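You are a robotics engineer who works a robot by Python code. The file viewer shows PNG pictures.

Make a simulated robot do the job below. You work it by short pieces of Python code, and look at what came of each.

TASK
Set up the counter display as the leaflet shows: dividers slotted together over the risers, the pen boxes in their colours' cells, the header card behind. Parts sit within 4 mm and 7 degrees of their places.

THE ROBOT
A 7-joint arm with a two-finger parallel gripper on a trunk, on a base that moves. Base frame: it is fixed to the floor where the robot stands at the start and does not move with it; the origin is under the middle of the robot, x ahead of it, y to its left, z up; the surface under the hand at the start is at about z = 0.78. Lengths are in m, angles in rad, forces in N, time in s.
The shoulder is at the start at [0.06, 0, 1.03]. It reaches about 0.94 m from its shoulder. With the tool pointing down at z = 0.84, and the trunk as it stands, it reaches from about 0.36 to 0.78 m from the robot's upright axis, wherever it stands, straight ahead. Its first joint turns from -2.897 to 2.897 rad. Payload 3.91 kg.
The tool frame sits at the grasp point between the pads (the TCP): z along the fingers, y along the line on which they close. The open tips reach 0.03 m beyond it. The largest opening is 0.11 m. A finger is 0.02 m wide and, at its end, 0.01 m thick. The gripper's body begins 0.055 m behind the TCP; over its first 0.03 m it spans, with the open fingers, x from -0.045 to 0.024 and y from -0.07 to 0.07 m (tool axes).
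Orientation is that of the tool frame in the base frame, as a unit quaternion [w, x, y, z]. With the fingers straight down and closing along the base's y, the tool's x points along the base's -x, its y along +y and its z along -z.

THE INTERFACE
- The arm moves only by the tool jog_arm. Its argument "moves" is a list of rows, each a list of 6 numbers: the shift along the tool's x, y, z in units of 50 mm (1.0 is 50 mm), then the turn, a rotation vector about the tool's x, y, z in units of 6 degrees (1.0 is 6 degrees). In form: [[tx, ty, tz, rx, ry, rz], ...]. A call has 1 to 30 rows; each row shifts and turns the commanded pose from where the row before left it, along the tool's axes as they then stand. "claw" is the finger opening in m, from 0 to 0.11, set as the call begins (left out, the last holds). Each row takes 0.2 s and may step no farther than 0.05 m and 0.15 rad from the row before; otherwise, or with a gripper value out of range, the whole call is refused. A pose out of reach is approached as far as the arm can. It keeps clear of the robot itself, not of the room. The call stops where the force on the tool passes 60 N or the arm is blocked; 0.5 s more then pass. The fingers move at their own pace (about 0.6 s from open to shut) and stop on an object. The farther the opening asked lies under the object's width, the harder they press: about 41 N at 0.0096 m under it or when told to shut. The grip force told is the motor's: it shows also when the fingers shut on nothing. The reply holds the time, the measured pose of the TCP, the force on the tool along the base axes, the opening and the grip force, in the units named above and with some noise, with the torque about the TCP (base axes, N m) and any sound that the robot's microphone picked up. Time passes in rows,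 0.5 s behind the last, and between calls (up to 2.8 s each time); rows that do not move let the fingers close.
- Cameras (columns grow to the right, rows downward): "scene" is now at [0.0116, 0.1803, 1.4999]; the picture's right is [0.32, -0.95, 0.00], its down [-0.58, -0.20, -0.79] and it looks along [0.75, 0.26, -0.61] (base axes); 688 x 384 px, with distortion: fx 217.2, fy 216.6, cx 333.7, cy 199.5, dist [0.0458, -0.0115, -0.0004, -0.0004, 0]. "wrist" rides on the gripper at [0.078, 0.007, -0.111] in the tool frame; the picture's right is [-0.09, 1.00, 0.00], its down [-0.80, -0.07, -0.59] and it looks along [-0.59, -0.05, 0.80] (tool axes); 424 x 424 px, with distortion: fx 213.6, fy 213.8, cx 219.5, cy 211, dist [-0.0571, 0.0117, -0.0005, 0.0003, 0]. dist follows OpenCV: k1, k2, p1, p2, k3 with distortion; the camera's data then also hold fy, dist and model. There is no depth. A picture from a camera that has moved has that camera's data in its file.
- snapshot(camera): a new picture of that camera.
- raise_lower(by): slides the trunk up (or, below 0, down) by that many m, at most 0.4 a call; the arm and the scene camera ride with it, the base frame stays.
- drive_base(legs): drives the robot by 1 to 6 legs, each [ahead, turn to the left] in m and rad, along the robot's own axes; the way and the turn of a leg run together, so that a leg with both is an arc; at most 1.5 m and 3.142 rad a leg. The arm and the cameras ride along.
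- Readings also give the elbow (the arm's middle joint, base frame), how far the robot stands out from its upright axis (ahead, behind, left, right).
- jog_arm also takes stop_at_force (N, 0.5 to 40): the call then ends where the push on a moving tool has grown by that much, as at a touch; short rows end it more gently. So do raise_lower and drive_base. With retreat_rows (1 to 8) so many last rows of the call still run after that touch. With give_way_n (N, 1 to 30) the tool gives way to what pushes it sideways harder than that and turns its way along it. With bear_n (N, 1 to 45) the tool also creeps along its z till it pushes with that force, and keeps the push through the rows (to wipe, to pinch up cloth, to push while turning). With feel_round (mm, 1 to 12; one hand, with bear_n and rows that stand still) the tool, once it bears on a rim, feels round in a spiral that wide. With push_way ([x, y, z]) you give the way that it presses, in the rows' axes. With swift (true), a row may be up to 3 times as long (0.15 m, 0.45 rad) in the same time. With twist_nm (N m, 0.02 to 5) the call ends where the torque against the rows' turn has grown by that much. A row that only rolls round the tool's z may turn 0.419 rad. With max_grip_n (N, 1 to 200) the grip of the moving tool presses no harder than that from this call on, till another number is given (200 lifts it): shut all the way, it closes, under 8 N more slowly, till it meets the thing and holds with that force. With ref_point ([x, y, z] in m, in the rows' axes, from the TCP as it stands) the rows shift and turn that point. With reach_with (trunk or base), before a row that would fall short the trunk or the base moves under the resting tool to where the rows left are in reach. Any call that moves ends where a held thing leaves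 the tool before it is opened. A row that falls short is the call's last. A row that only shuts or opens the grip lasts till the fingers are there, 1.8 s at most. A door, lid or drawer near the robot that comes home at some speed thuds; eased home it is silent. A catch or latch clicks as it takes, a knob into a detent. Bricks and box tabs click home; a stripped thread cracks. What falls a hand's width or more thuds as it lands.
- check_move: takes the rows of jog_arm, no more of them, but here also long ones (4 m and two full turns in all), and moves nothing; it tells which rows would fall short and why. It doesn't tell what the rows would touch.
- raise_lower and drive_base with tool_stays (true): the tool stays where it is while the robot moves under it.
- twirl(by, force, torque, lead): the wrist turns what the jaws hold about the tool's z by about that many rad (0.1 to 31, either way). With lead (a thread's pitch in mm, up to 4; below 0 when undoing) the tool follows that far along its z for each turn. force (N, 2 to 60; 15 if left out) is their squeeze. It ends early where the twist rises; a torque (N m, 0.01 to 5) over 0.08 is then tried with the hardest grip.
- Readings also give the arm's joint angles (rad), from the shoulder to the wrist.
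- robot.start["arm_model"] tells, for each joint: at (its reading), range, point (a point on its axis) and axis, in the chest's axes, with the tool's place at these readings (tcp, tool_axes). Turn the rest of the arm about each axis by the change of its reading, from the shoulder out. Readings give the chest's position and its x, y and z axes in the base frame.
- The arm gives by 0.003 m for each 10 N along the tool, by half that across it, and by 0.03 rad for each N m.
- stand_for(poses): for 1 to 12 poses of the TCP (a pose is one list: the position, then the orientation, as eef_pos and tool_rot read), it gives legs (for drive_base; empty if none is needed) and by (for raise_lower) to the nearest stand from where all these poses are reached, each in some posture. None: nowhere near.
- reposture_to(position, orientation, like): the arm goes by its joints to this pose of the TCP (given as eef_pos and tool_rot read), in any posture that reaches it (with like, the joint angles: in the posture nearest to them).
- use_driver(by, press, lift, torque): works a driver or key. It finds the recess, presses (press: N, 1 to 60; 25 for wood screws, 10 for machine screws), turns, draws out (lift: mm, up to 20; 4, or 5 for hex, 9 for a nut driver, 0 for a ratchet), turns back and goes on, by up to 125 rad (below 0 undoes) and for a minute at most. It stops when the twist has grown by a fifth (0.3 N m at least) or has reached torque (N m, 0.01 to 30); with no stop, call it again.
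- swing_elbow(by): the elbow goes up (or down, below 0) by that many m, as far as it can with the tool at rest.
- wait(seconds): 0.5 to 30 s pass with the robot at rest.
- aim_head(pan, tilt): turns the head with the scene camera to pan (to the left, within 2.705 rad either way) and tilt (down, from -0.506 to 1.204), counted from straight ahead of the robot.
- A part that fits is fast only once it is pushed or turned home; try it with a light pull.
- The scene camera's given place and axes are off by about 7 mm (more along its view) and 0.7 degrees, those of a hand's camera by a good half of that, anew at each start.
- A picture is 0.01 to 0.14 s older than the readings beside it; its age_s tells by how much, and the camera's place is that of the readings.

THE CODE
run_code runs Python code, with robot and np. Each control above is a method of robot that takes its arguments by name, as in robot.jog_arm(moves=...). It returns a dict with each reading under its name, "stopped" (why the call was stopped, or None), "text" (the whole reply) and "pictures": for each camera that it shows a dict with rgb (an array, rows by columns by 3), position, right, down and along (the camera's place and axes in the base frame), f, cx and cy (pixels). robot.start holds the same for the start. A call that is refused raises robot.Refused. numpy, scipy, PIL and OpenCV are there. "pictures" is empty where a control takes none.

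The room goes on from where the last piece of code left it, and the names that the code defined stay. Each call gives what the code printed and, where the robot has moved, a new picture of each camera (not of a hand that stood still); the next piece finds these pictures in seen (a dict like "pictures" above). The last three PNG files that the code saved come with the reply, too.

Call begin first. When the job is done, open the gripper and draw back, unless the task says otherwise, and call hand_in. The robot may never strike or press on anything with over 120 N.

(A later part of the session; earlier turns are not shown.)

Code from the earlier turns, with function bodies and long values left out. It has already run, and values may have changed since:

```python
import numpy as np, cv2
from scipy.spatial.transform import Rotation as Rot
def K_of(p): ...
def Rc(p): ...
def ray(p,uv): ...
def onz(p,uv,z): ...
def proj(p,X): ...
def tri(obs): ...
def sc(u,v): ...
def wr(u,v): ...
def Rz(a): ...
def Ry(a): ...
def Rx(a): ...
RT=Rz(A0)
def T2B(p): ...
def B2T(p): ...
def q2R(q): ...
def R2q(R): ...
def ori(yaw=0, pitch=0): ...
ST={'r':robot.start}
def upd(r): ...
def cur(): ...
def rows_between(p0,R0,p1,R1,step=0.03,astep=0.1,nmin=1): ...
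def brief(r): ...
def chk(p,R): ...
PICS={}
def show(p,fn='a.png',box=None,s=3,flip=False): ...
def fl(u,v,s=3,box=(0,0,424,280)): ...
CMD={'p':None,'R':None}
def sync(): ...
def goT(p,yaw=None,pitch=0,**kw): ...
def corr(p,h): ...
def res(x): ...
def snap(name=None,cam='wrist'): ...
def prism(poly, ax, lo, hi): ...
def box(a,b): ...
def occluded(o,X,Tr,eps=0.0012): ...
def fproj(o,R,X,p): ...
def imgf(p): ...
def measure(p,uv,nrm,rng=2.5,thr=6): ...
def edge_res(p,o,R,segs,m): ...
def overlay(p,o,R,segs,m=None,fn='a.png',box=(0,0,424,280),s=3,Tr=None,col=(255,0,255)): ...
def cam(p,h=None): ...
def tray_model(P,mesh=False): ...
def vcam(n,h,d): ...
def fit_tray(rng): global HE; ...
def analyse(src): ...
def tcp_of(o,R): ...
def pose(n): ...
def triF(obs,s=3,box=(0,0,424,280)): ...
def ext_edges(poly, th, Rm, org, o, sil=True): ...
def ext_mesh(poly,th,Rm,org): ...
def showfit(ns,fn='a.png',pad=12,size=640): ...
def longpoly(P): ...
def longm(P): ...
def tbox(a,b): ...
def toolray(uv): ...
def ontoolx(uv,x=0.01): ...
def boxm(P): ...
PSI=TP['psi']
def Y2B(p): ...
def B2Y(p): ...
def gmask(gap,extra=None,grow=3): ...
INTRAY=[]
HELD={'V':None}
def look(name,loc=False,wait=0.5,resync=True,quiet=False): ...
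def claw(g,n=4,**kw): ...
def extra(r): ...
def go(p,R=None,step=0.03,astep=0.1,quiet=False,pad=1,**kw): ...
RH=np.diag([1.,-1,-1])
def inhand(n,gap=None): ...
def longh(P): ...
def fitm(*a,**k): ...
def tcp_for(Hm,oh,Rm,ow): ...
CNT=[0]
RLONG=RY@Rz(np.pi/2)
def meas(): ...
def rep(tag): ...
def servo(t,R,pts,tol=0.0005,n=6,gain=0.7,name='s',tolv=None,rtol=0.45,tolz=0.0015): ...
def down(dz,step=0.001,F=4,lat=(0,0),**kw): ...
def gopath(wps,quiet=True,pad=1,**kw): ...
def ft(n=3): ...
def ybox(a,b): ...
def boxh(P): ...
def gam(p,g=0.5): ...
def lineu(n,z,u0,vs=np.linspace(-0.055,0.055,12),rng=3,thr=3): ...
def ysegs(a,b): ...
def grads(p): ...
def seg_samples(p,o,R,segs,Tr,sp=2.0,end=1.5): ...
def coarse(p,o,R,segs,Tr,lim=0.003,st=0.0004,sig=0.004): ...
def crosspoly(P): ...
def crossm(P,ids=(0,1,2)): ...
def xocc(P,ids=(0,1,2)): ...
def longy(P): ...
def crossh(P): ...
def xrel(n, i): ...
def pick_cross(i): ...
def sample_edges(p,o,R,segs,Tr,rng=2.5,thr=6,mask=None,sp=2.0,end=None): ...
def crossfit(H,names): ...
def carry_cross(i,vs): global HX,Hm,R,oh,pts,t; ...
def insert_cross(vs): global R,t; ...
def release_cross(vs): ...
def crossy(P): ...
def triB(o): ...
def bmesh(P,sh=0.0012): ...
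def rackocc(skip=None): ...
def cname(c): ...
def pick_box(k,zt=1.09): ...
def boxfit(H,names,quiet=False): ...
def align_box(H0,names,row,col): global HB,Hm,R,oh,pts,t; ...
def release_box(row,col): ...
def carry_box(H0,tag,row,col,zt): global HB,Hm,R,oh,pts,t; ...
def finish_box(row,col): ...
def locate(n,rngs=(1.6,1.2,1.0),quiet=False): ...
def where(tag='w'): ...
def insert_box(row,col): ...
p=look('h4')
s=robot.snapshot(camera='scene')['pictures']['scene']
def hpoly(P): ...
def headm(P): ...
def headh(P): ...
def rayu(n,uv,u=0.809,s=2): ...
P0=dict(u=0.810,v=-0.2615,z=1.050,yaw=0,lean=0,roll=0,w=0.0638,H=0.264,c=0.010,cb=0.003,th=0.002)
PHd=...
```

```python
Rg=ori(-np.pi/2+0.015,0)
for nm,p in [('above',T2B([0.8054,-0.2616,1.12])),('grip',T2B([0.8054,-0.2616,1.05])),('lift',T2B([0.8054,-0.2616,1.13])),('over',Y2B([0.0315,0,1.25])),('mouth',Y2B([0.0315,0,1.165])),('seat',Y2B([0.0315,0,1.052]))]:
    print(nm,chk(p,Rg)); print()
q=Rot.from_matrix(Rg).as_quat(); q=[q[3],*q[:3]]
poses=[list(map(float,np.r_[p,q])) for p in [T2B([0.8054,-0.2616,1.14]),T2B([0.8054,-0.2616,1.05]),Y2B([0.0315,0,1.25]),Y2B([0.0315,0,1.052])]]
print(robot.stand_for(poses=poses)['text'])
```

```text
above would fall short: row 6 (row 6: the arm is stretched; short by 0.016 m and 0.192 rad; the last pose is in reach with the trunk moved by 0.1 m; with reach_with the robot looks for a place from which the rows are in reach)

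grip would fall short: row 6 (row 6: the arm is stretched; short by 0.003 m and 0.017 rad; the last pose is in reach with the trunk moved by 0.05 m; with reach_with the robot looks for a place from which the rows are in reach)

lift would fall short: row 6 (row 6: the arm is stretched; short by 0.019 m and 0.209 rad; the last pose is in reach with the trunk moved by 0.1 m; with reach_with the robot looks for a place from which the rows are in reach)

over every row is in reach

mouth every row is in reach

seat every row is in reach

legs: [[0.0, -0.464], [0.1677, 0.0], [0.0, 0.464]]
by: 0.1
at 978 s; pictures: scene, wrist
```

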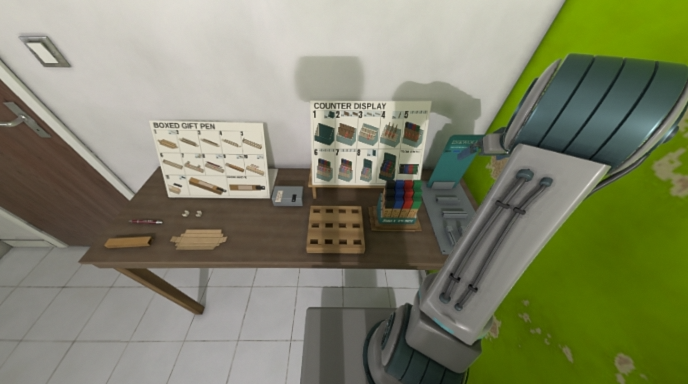

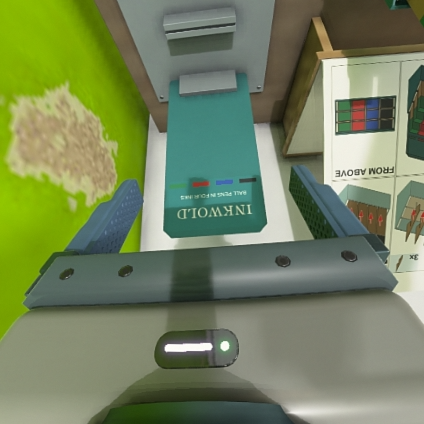

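```python
r=upd(robot.raise_lower(by=0.13)); print(r['text'])
p=look('h5')
for nm,p_ in [('above',T2B([0.8054,-0.2616,1.12])),('grip',T2B([0.8054,-0.2616,1.05])),('lift',T2B([0.8054,-0.2616,1.15])),('lift2',T2B([0.8054,-0.2616,1.18])),('over',Y2B([0.0315,0,1.25])),('mouth',Y2B([0.0315,0,1.165])),('seat',Y2B([0.0315,0,1.052]))]:
    print(nm,chk(p_,Rg)); print()
show(p,'a.png',s=2,flip=True)
```

```text
t: 980.4
eef_pos: [0.7251, 0.0212, 1.1898]
tool_rot: [0.293, -0.186, 0.936, 0.056]
ft_force: [0.8, 0.0, -0.8]
ft_torque: [-0.02, 0.02, -0.01]
finger_gap: 0.1096
gripper_force: 0.1
joint angles: [0.452, 0.377, -0.293, 1.721, 0.777, 0.712, -1.208]
elbow: [0.3171, 0.096, 1.5011]
trunk travel left (down, up): [-0.603, 0.007]
robot x, y, heading: [0.0858, 0.0932, 0.399]
stands out: [0.586, 0.255, 0.258, 0.383]
chest position: [0.0875, 0.0925, 1.1586]
chest axes: [[0.9214, 0.3887, 0.0], [-0.3887, 0.9214, 0.0], [0.0, 0.0, 1.0]]
head pan, tilt: [-0.002, 0.85]
look h5 T [ 679.8 -251.5 1189.2] Y [  46.3 -224.8 1189.2] vs cmd [  0.1   0.1 128.2] [0.   0.07 0.04] F [-0.27, 0.21, 0.0]
above every row is in reach

grip every row is in reach

lift every row is in reach

lift2 would fall short: row 6 (row 6: the arm is stretched; short by 0.004 m and 0.035 rad; no clear posture reaches the last pose from here; it does with the base 0.1 m ahead and 0.0 to the left; it does with the tool turned by [0.209, -0.489, 0.0] rad about the base axes; with reach_with the robot looks for a place from which the rows are in reach)

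over every row is in reach

mouth every row is in reach

seat every row is in reach
at 981 s; pictures: scene, wrist, a.png
```

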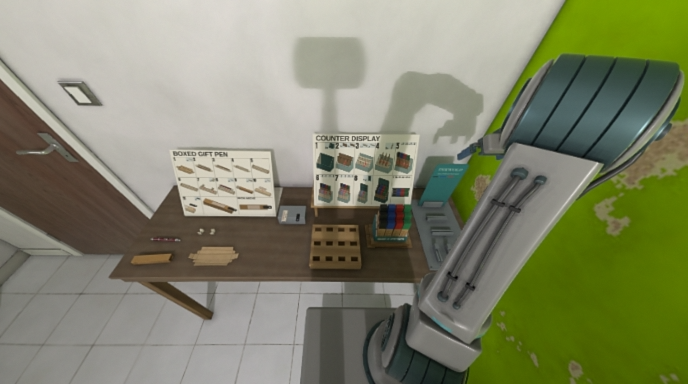

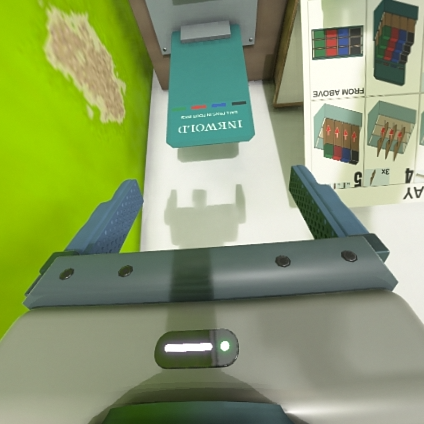

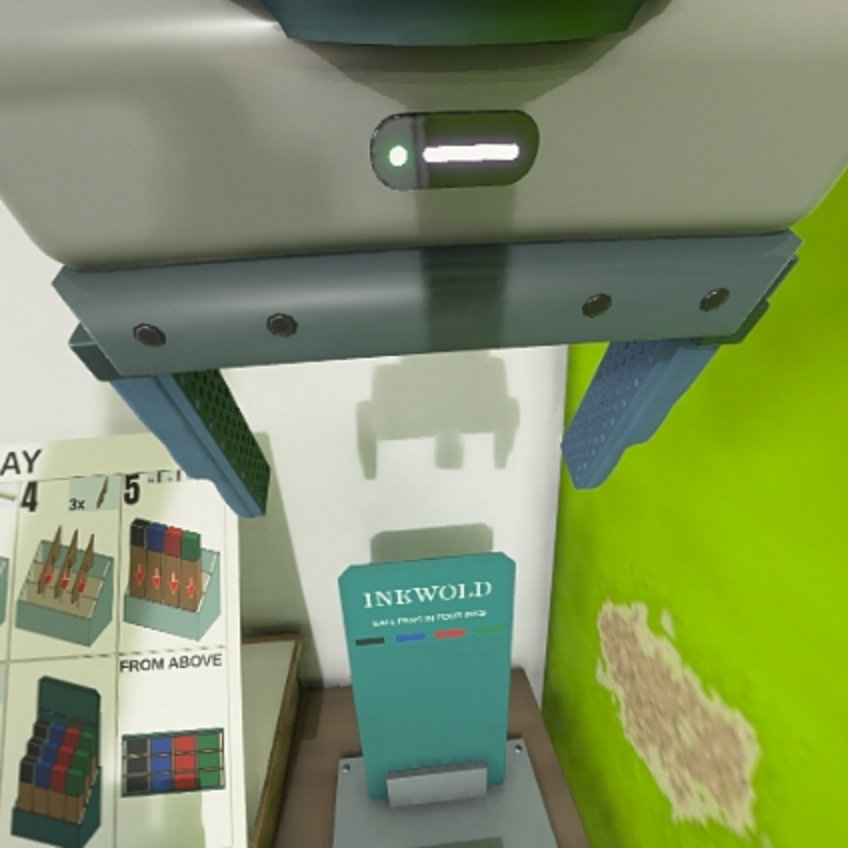

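```python
RI=ori(-np.pi/2+PSI,0)
go(Y2B([0.0315,-0.10,1.19]),RI)
go(Y2B([0.0315,0,1.165]),RI,claw=0.06)
print(HELD['V'] is None, len(INTRAY))
p=look('i1',loc=True); print(ST['r']['joint angles'])
go(Y2B([0.0315,0,1.03]),RI)
p=look('i2',loc=True); print(ST['r']['joint angles'])
showfit(['i1','i2'],'a.png')
show(PICS['i2'],'b.png',box=(120,20,330,230),s=5,flip=True)
```

```text
t 985.0 T [ 662.  -127.2 1190.7] err [-2.3 -0.5  0.7] F [-0.6 -0.9  0.1] M [-0.01  0.    0.02] gap 0.1096  
t 986.5 T [ 660.3  -24.7 1165.3] err [-3.4  2.1  0.3] F [-0.6  0.7  0.4] M [-0.01  0.03  0.03] gap 0.0818  
True 19
loc i1 n 153 res 0.18 d [-0.05  0.3   0.13] [-0.   -0.01  0.01] nest [-0.25  0.34  0.21] sd [0.37 0.39 0.66]
look i1 T [ 662.6  -23.7 1166.4] Y [  30.5    3.  1166.4] vs cmd [-1.   3.   1.4] [-0.27 -0.07 -0.2 ] F [0.18, 0.14, 0.04]
[-0.435, 0.456, -0.808, 1.707, 0.354, 1.129, 1.107]
t 989.4 T [ 662.8  -28.5 1031. ] err [-0.9 -1.8  1. ] F [-0.6  0.  -0.2] M [ 0.01 -0.04 -0.02] gap 0.0598  
loc i2 n 225 res 0.19 d [-0.01  0.86  0.42] [ 0.01 -0.02  0.01] nest [-0.43  0.44  0.54] sd [0.24 0.25 0.56]
look i2 T [ 663.5  -28.2 1030.2] Y [  31.3   -1.4 1030.2] vs cmd [-0.2 -1.4  0.2] [0.07 0.08 0.18] F [-0.32, 0.43, 0.03]
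[-0.318, 0.639, -0.667, 1.845, 0.517, 0.838, 0.967]
at 990 s; pictures: scene, wrist, a.png, b.png
```

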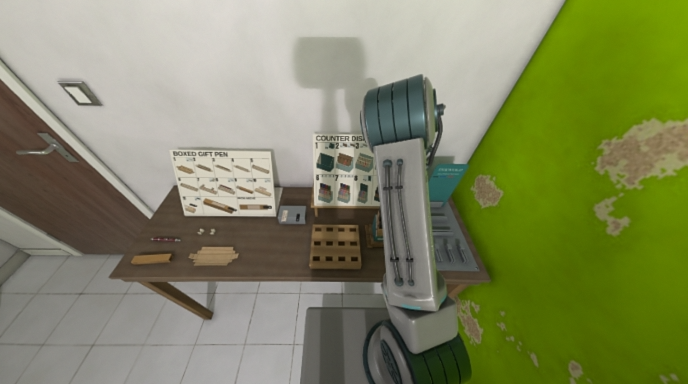

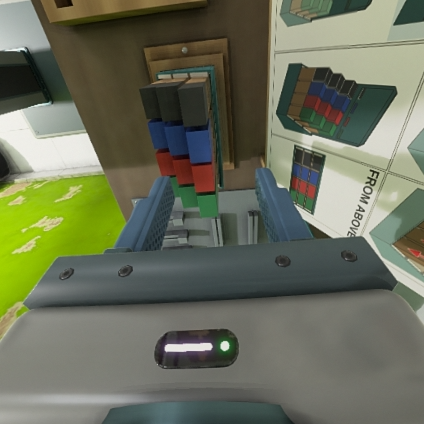

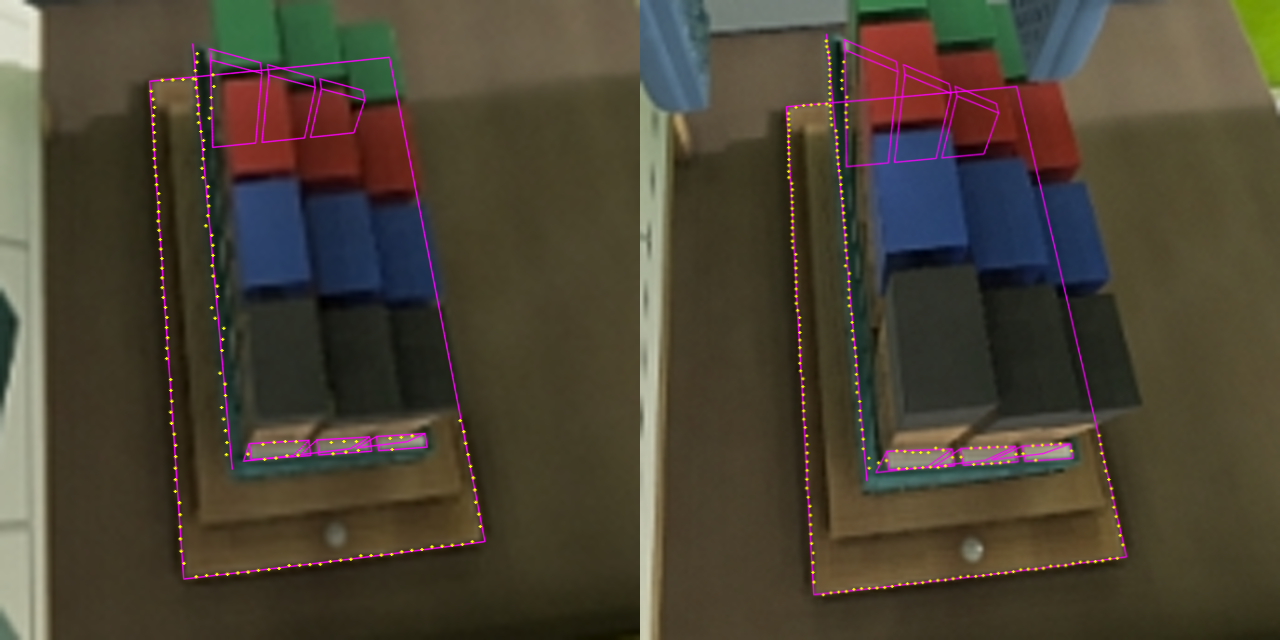

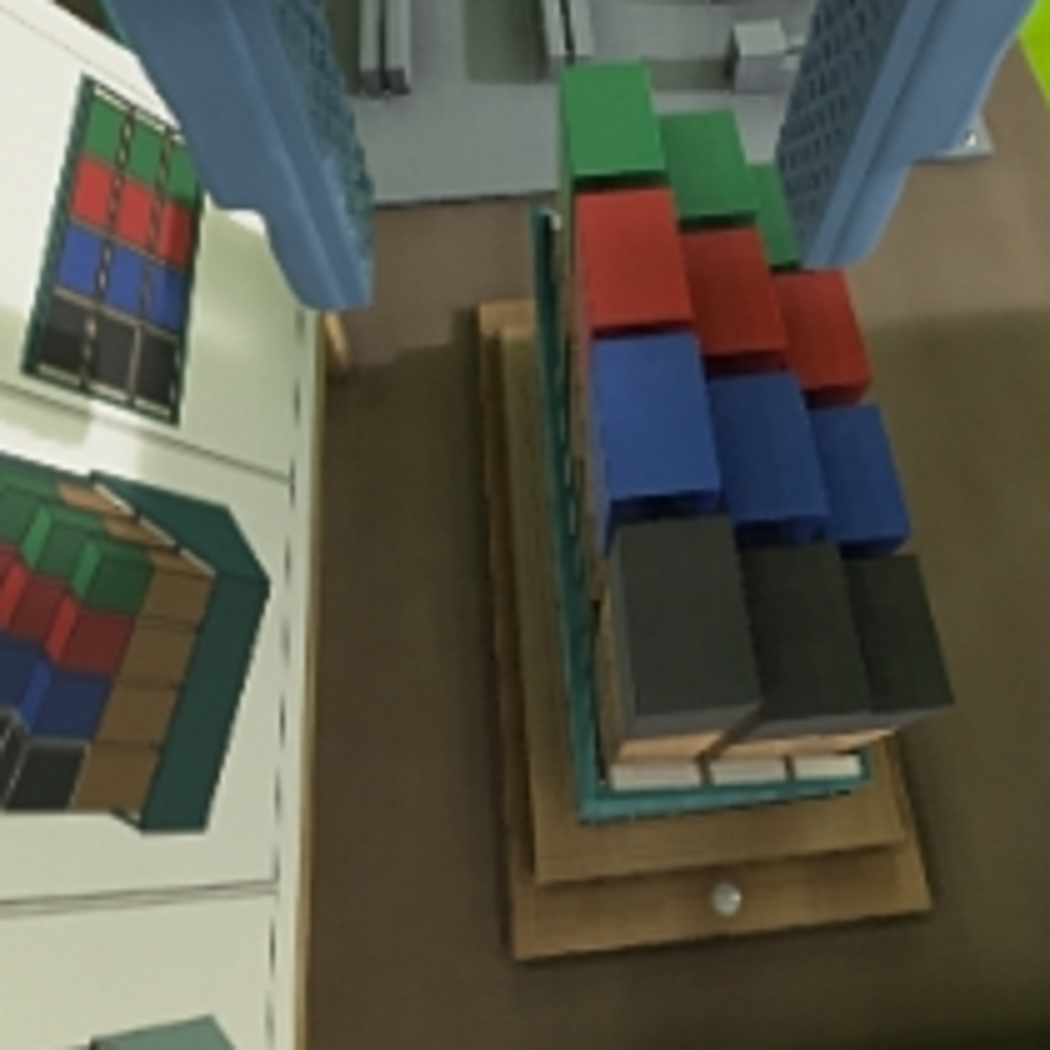

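```python
go(Y2B([0.0315,0,1.14]),RI,quiet=True)
go(T2B([0.70,-0.2616,1.14]),Rg,quiet=True)
p=look('i3')
go(T2B([0.8054,-0.2616,1.115]),Rg,step=0.02,claw=0.04,pad=3)
p=look('i4'); print(ST['r']['joint angles'])
PHd=fitm(headm,PHd,['u','v','z','yaw','lean','roll','w','H','c'],['h3','h4','h5','L1','L4','d3','i3','i4'],rngs=(3,2,1.3),prior=dict(u=.005,lean=.02,yaw=.02,roll=.01))
showfit(['i3','i4'])
show(p,'b.png',s=2,flip=True)
```

```text
look i3 T [ 701.7 -262.4 1140.9] Y [  68.2 -235.9 1140.9] vs cmd [ 1.7 -0.8  0.9] [0.05 0.09 0.13] F [-0.22, 0.49, 0.45]
t 995.9 T [ 803.9 -260.9 1114.8] err [-1.5  0.7 -0.2] F [ 0.1 -0.1 -0. ] M [ 0.   -0.02 -0.02] gap 0.0397  
look i4 T [ 804.9 -260.4 1115.3] Y [ 171.4 -234.5 1115.3] vs cmd [-0.5  1.2  0.3] [0.07 0.02 0.03] F [-0.23, 0.22, -0.1]
[0.319, 1.127, -0.637, 0.552, 0.567, 1.557, 0.932]
u=805.30(0.27) v=-261.15(0.24) z=1050.79(0.25) yaw=10.40(1.62) lean=-8.12(0.90) roll=-3.69(0.83) w=63.44(0.11) H=264.23(0.61) c=9.73(0.36)
  n,res [('h3', 208, 0.1), ('h4', 206, 0.11), ('h5', 158, 0.15), ('L1', 163, 0.28), ('L4', 127, 0.16), ('d3', 145, 0.07), ('i3', 155, 0.34), ('i4', 133, 0.21)]
at 996 s; pictures: scene, wrist, a.png, b.png
```

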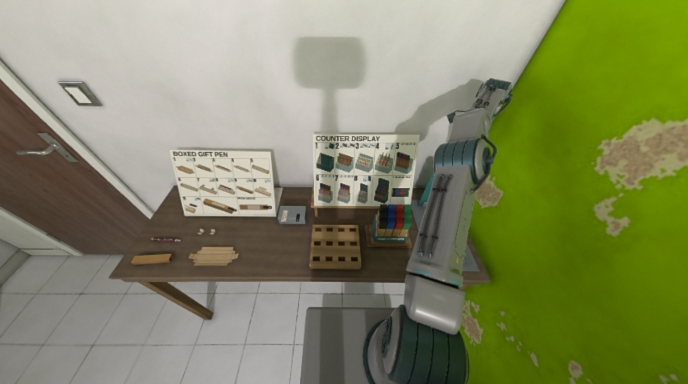

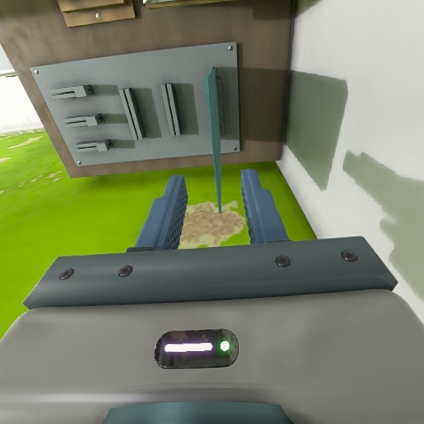

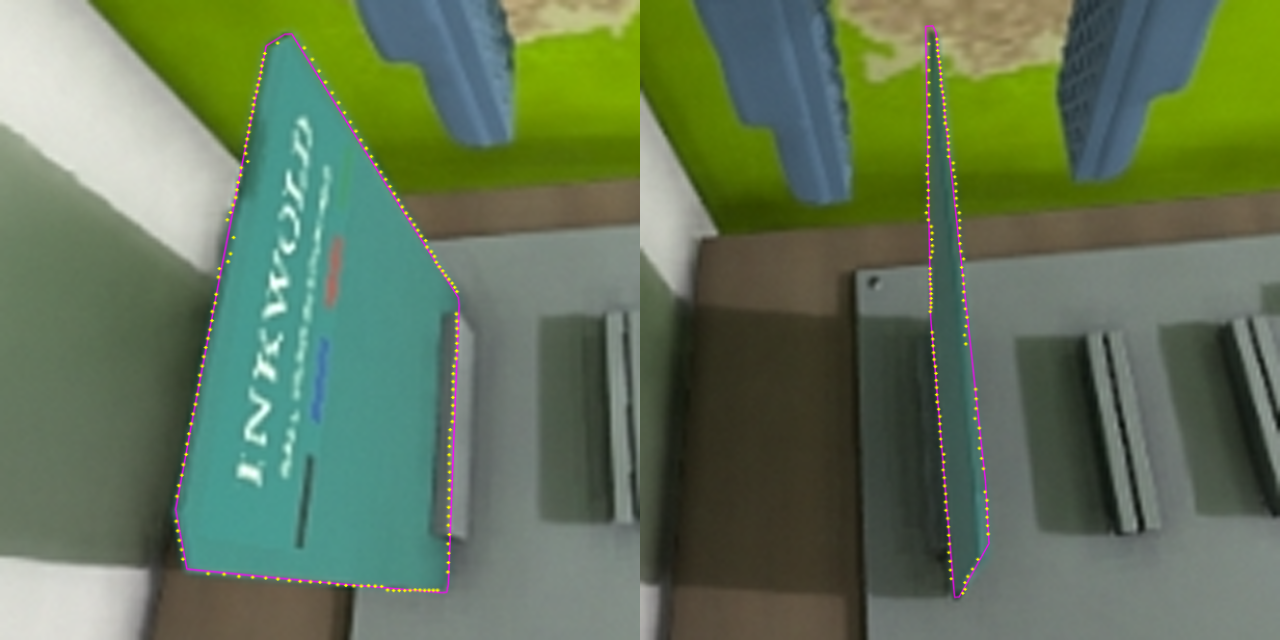

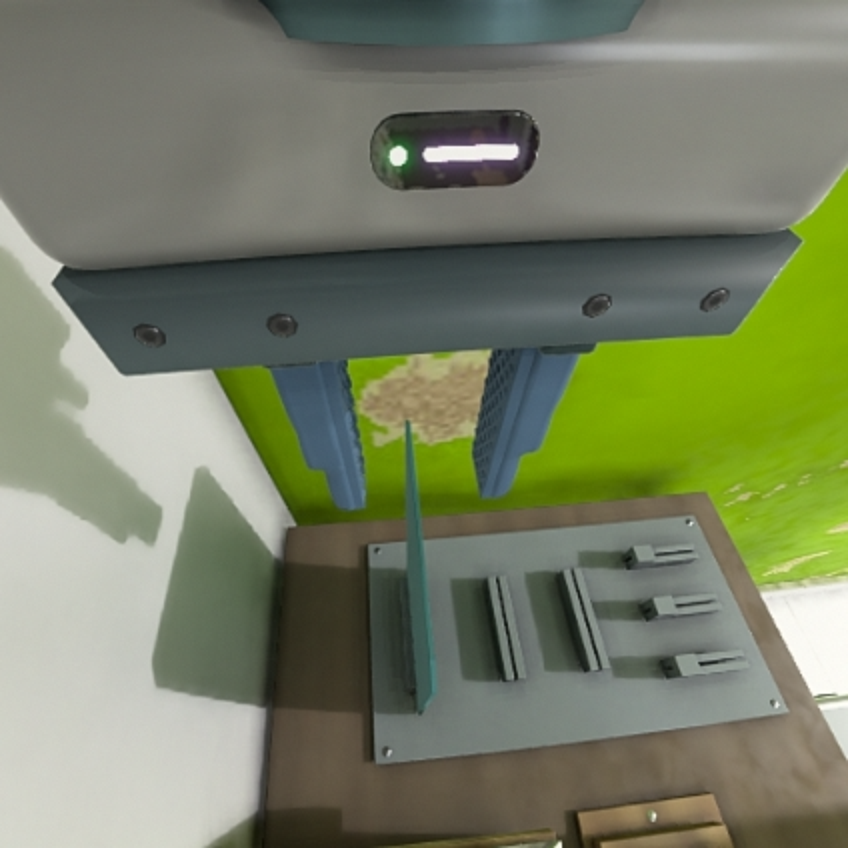

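```python
_,_,Rm,ow=headm(PHd)[0]
tg,Rg=tcp_for(RH,np.array([0,0,-0.004]),Rm,ow)
print(np.round(B2T(tg)*1000,1), np.round(B2T(Rg[:,2]),4), np.round(B2T(Rg[:,0]),4))
go(tg+np.array([0,0,0.04]),Rg,step=0.01,claw=0.025,pad=2)
go(tg,Rg,step=0.005,stop_at_force=5,pad=2)
p=look('i5',resync=False)
P5=fitm(headm,PHd,['u','v','z','yaw','lean','roll'],['i5'],rngs=(3,2,1.3),prior=dict(u=.002,v=.001,z=.001,lean=.002,yaw=.004,roll=.002))
t,R=p['tcp']; _,_,Rm5,ow5=headm(P5)[0]
print('in hand',np.round(R.T@(ow5-t)*1000,2),np.round(Rot.from_matrix(RH.T@R.T@Rm5).as_rotvec()*1000,1))
showfit(['i5']); show(p,'b.png',s=2,flip=True)
```

```text
[ 805.3 -261.1 1046.8] [ 0.0081  0.0038 -1.    ] [-0.0104  0.9999  0.0037]
t 998.1 T [ 805.4 -262.3 1086.3] err [ 0.  -1.1 -0.5] F [-0.1  0.  -0.2] M [0.02 0.   0.01] gap 0.0266  
t 1000.4 T [ 805.3 -263.1 1044.3] err [-0.  -2.  -2.5] F [ 0.4 -0.1  0.2] M [ 0.01 -0.01  0.  ] gap 0.0258  
look i5 T [ 805.9 -262.6 1045.3] Y [ 172.3 -236.7 1045.3] vs cmd [ 0.6 -1.4 -1.5] [-0.09 -0.07  0.1 ] F [0.1, -0.27, -0.3]
u=806.02(0.42) v=-261.84(0.54) z=1050.58(0.96) yaw=7.28(1.80) lean=-8.04(0.99) roll=-3.35(1.92)
  n,res [('i5', 166, 0.15)]
in hand [ 0.74  0.19 -5.24] [ 1.3 -1.1 -4.9]
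at 1001 s; pictures: scene, wrist, a.png, b.png
```

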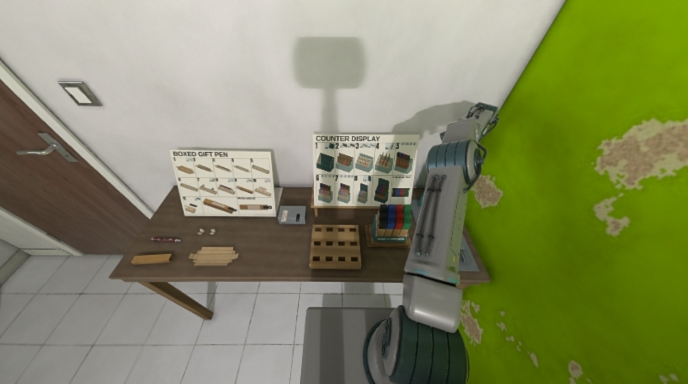

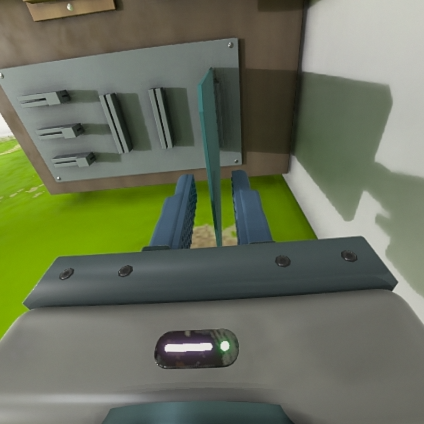

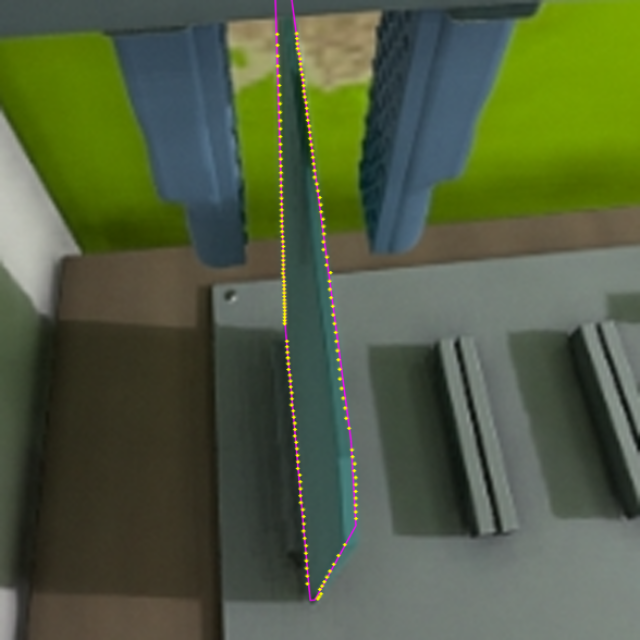

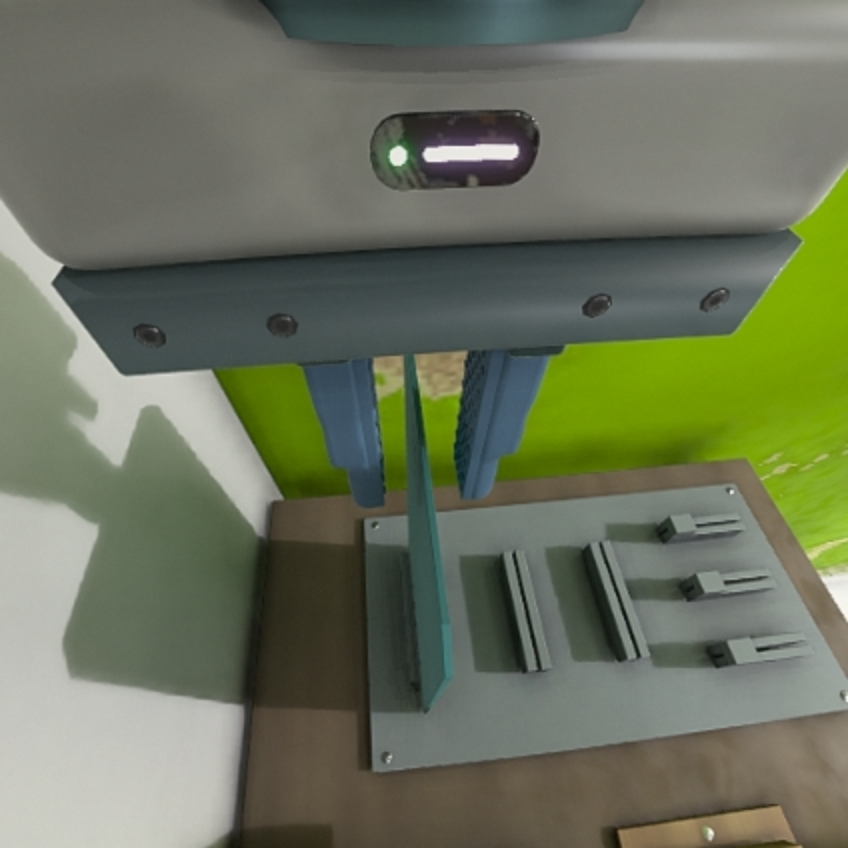

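```python
claw(0.0,n=8,max_grip_n=25)
p=look('i6',resync=False); print(ST['r']['ft_torque'])
H0=dict(PHd); H0.update(x=0.0007,y=-0.0002,z=-0.0052,yaw=-0.003,lean=-0.003,roll=0.0)
n=inhand('i6'); HH=fitm(headh,H0,['x','y','z','yaw','lean','roll'],[n],rngs=(3,2,1.3),prior=dict(x=.001,y=.001,z=.001,yaw=.01,lean=.01,roll=.003),dpose=False)
showfit([n]); show(p,'b.png',s=2,flip=True)
```

```text
claw 0.0 gap 0.0012 gf 25.3 F [-0.  -0.1  0.1] None []
look i6 T [ 806.6 -262.  1045.3] Y [ 173.1 -236.1 1045.3] vs cmd [ 1.3 -0.8 -1.5] [-0.08 -0.12  0.06] F [0.18, -0.31, 0.32]
[0.0, 0.03, 0.04]
x=0.50(0.67) y=-0.05(0.21) z=-5.19(0.99) yaw=-0.37(3.64) lean=2.38(1.29) roll=0.12(2.68)
  n,res [('i6h', 92, 0.2)]
at 1004 s; pictures: scene, wrist, a.png, b.png
```

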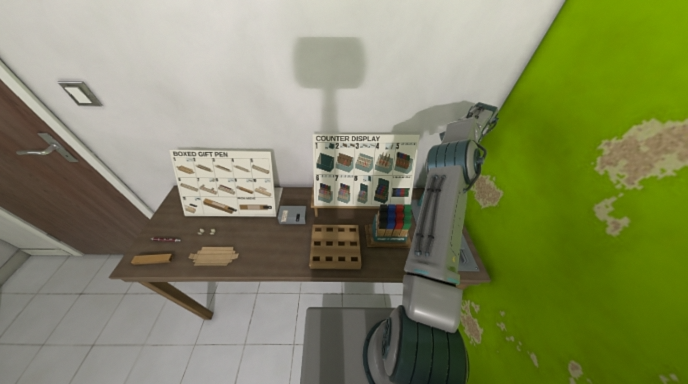

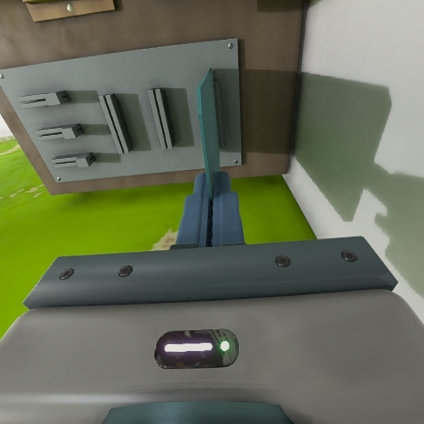

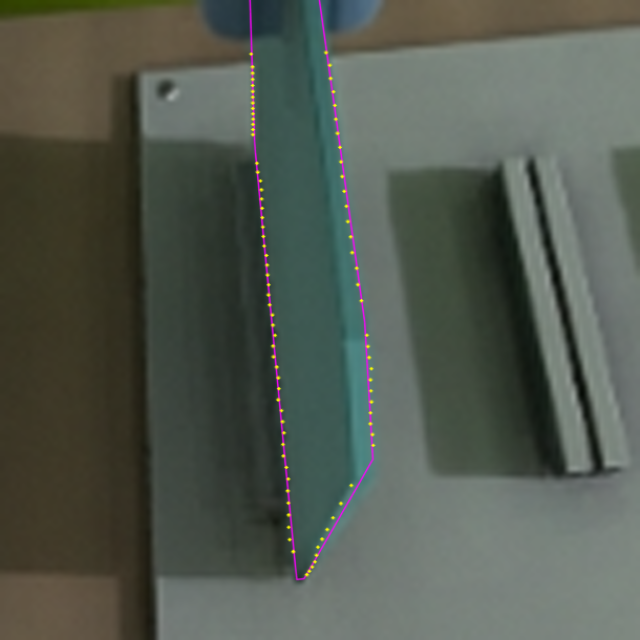

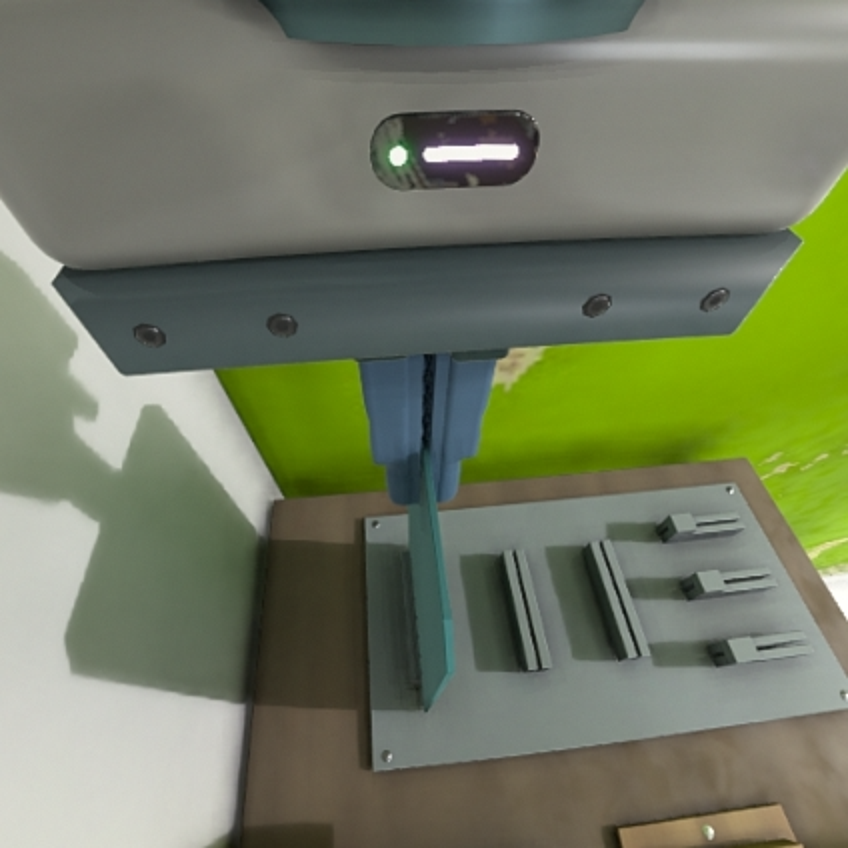

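```python
go(CMD['p']+np.array([0,0,0.02]),step=0.002,stop_at_force=6,pad=3)
go(CMD['p']+np.array([0,0,0.04]),step=0.004,stop_at_force=6,pad=3)
go(CMD['p']+np.array([0,0,0.03]),step=0.006,stop_at_force=6,pad=3)
p=look('i7')
n=inhand('i7'); HH=fitm(headh,HH,['x','y','z','yaw','lean','roll'],[n],rngs=(3,2,1.3),prior=dict(x=.001,y=.001,z=.001,yaw=.01,lean=.01,roll=.003),dpose=False)
showfit([n]); show(p,'b.png',s=2,flip=True)
```

```text
t 1006.6 T [ 803.7 -263.7 1064.7] err [-1.6 -2.5 -2.1] F [ 0.2 -0.   0.5] M [0.01 0.03 0.  ] gap 0.0012  
t 1009.4 T [ 803.5 -261.7 1105.9] err [-1.8 -0.6 -0.9] F [-0.  -0.1  0.4] M [ 0.01  0.01 -0.01] gap 0.0012  
t 1011.4 T [ 803.4 -261.9 1136.4] err [-1.9 -0.8 -0.4] F [-0.2 -0.2  0.1] M [-0.01  0.   -0.03] gap 0.0012  
look i7 T [ 803.9 -263.  1136.3] Y [ 170.3 -237.1 1136.3] vs cmd [-1.4 -1.9 -0.4] [-0.1  -0.18  0.11] F [-0.3, -0.49, -0.24]
x=0.68(0.54) y=-0.48(0.23) z=-5.21(0.99) yaw=-9.37(3.98) lean=-4.62(1.45) roll=-0.70(2.72)
  n,res [('i7h', 91, 0.31)]
at 1012 s; pictures: scene, wrist, a.png, b.png
```

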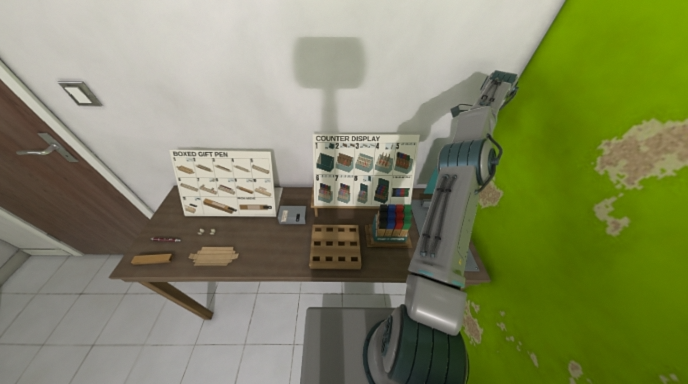

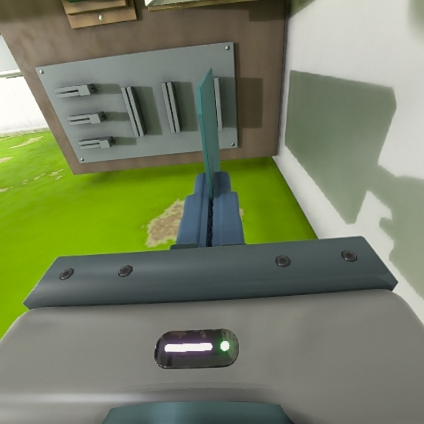

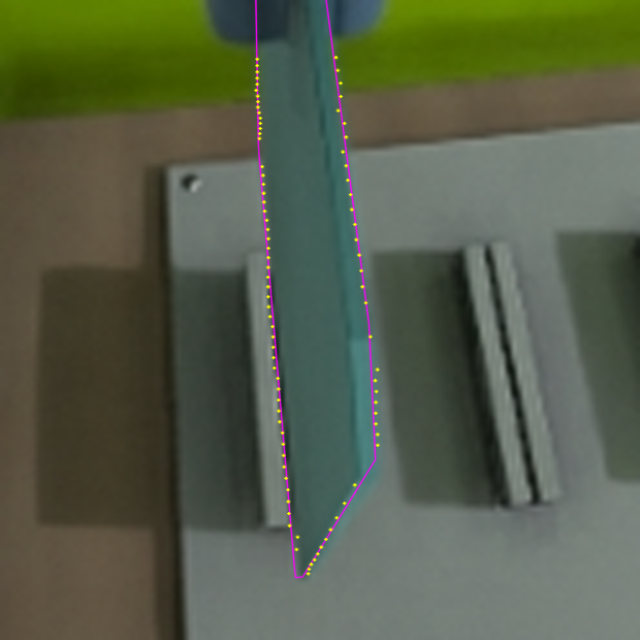

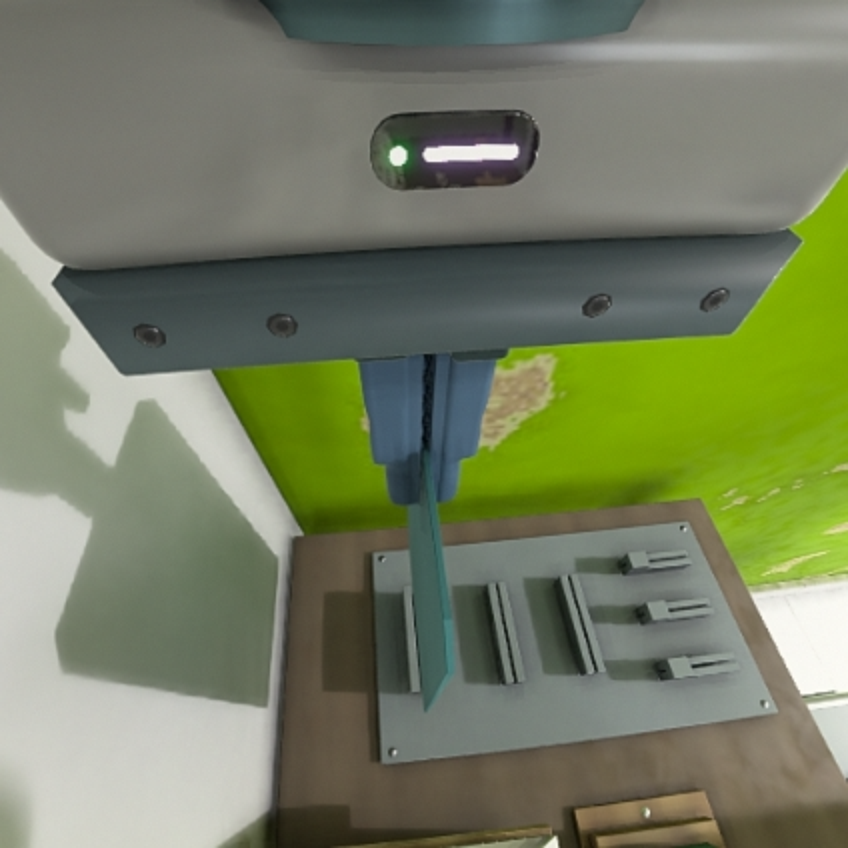

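```python
go(T2B([0.75,-0.262,1.16]),step=0.012,astep=0.03,pad=2)
go(T2B([0.685,-0.262,1.21]),RI,step=0.015,astep=0.03,pad=2)
look('i8')
go(T2B([0.68,-0.262,1.255]),RI,step=0.015,pad=2)
look('i9')
go(Y2B([0.046,-0.14,1.255]),RI,step=0.015,pad=2)
look('i10')
ns=[inhand(n) for n in ['i7','i8','i9','i10']]
for n in ns: fitm(headh,HH,['x','y','z','yaw','lean','roll'],[n],rngs=(2,1.3),prior=dict(x=.001,y=.001,z=.001,yaw=.01,lean=.01,roll=.003),dpose=False)
showfit(ns)
```

```text
t 1013.5 T [ 750.2 -261.1 1160.4] err [0.2 0.9 0.4] F [-0.2 -0.2 -0.3] M [0.01 0.04 0.01] gap 0.0012  
t 1015.2 T [ 684.2 -261.3 1209.6] err [-0.8  0.7 -0.4] F [-0.2  0.2 -0.3] M [0.01 0.01 0.01] gap 0.0012  
look i8 T [ 685.  -261.3 1210.4] Y [  51.5 -234.7 1210.4] vs cmd [0.  0.7 0.4] [-0.02  0.21 -0.12] F [-0.25, -0.22, 0.18]
t 1016.9 T [ 679.  -263.4 1253.6] err [-1.  -1.4 -1.4] F [ 0.2  0.1 -0.1] M [ 0.01 -0.04 -0.03] gap 0.0012  
look i9 T [ 681.7 -262.8 1254.1] Y [  48.1 -236.1 1254.1] vs cmd [ 1.7 -0.8 -0.9] [ 0.04 -0.4  -0.08] F [0.31, 0.28, -0.47]
t 1019.7 T [ 676.6 -167.2 1254.6] err [-2.3 -0.5 -0.4] F [-0.2  0.3 -0.1] M [0.   0.01 0.  ] gap 0.0012  
look i10 T [ 677.4 -166.6 1254.8] Y [  44.5 -139.9 1254.8] vs cmd [-1.5  0.1 -0.2] [ 0.03  0.1  -0.18] F [0.26, 0.0, 0.3]
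x=0.79(0.53) y=-0.58(0.22) z=-5.20(0.99) yaw=-11.91(3.86) lean=-5.31(1.34) roll=-1.39(2.74)
  n,res [('i7h', 91, 0.3)]
x=-0.04(0.44) y=-0.39(0.20) z=-5.23(0.99) yaw=-5.70(3.51) lean=-1.06(1.26) roll=-0.21(2.54)
  n,res [('i8h', 89, 0.1)]
x=-0.07(0.45) y=-0.35(0.20) z=-5.21(0.99) yaw=-4.56(3.50) lean=-0.95(1.25) roll=-0.22(2.58)
  n,res [('i9h', 92, 0.15)]
x=1.77(0.50) y=-0.19(0.20) z=-5.05(0.99) yaw=-3.24(3.26) lean=-0.32(1.12) roll=-1.49(2.61)
  n,res [('i10h', 90, 0.1)]
at 1020 s; pictures: scene, wrist, a.png
```

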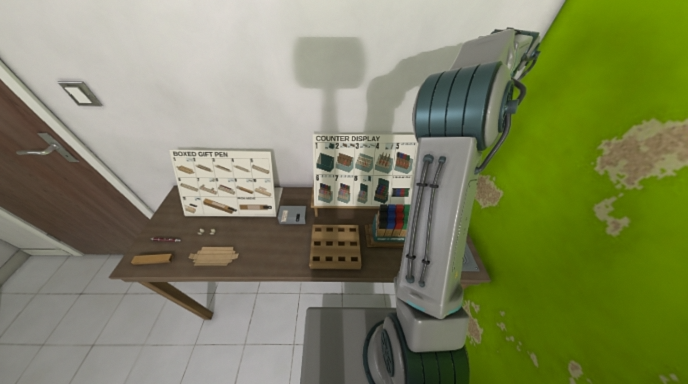

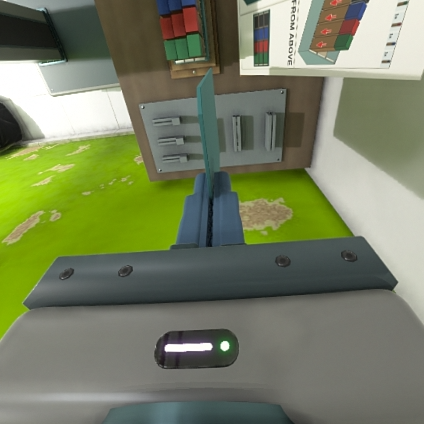

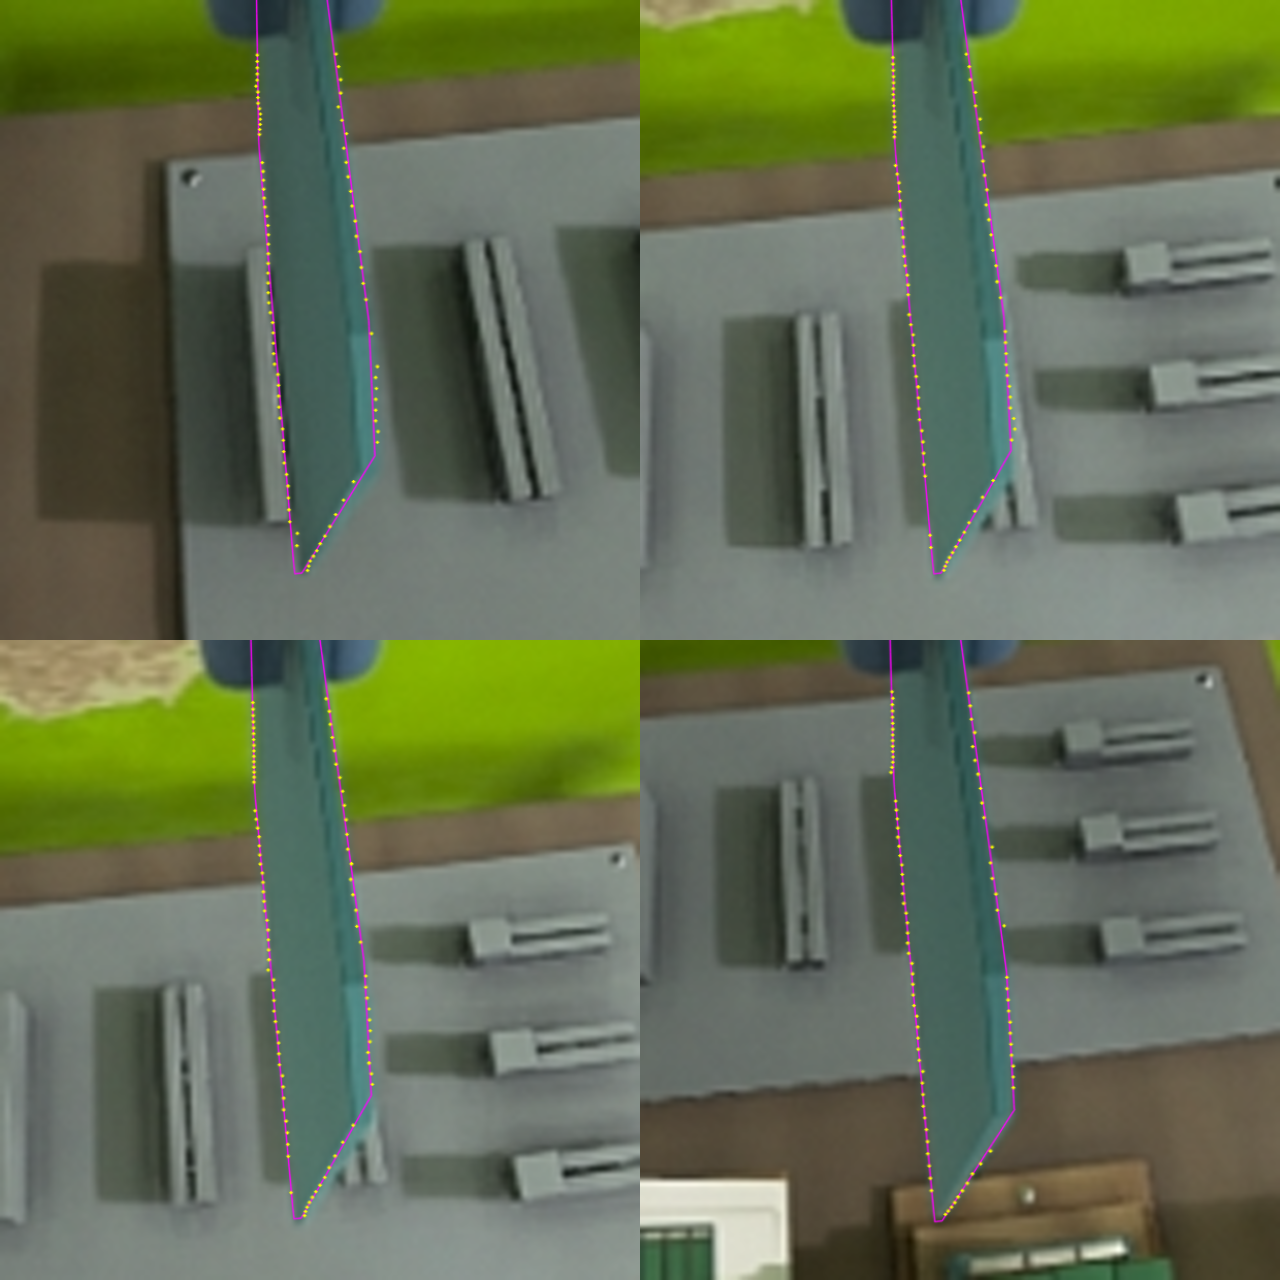

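```python
HH=fitm(headh,HH,['x','y','z','yaw','lean','roll'],['i10h'],rngs=(2,1.3),prior=dict(x=.001,y=.001,z=.001,yaw=.01,lean=.01,roll=.003),dpose=False)
HH.update(x=0.0014,y=-0.0003,z=-0.0052,yaw=-0.004,lean=-0.0006,roll=-0.001,H=0.2648)
poly,th,Hm,oh=headh(HH)[0]
HELD['V']=[ext_edges(poly,th,Hm,oh,None).reshape(-1,3)]
pts=np.array([oh+Hm@[s*HH['w'],0,-HH['H']] for s in (1,-1)]); print(np.round(pts*1000,2))
def tgt(u,zb,v=0.0,lean=0.0):
    Rm=RLONG@Rx(lean); ow=Y2B([u,v,zb])+Rm@[0,0,HH['H']]
    return tcp_for(Hm,oh,Rm,ow)
t,R=tgt(0.042,0.99); go(t,R,step=0.015,pad=3)
look('i11',loc=True); where()
t,R=tgt(0.039,0.93); go(t,R,step=0.005,stop_at_force=3,pad=3)
X=where(); showfit(['w%d'%CNT[0]]); show(ST['last'],'b.png',box=(140,40,280,180),s=7,flip=True)
```

```text
x=1.77(0.50) y=-0.19(0.20) z=-5.05(0.99) yaw=-3.24(3.26) lean=-0.32(1.12) roll=-1.49(2.61)
  n,res [('i10h', 90, 0.1)]
[[ 65.1    0.11 259.54]
 [-61.78  -0.39 259.66]]
t 1023.0 T [ 674.   -25.5 1249.6] err [-0.5  2.6 -0. ] F [-0.   0.3  0. ] M [-0.01 -0.02 -0.01] gap 0.0012  
loc i11 n 87 res 0.1 d [ 0.14 -0.05  0.06] [-0.01 -0.02  0.  ] nest [-0.25  0.31  0.67] sd [0.53 0.46 0.69]
look i11 T [ 674.3  -25.9 1250.3] Y [  42.1    0.8 1250.3] vs cmd [-0.2  2.2  0.7] [0.06 0.02 0.13] F [-0.37, -0.33, -0.16]
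  pts [[41.6, 65.9, 990.8], [41.9, -61.0, 990.7]] sd [0.53 0.46 0.69]
t 1026.9 T [ 670.3  -30.2 1188.1] err [-1.1 -2.1 -1.5] F [ 0.  -0.1 -0.2] M [ 0.01 -0.    0.01] gap 0.0012  
  pts [[38.2, 62.1, 928.8], [38.7, -64.8, 928.9]] sd [0.5  0.42 0.67]
at 1027 s; pictures: scene, wrist, a.png, b.png
```

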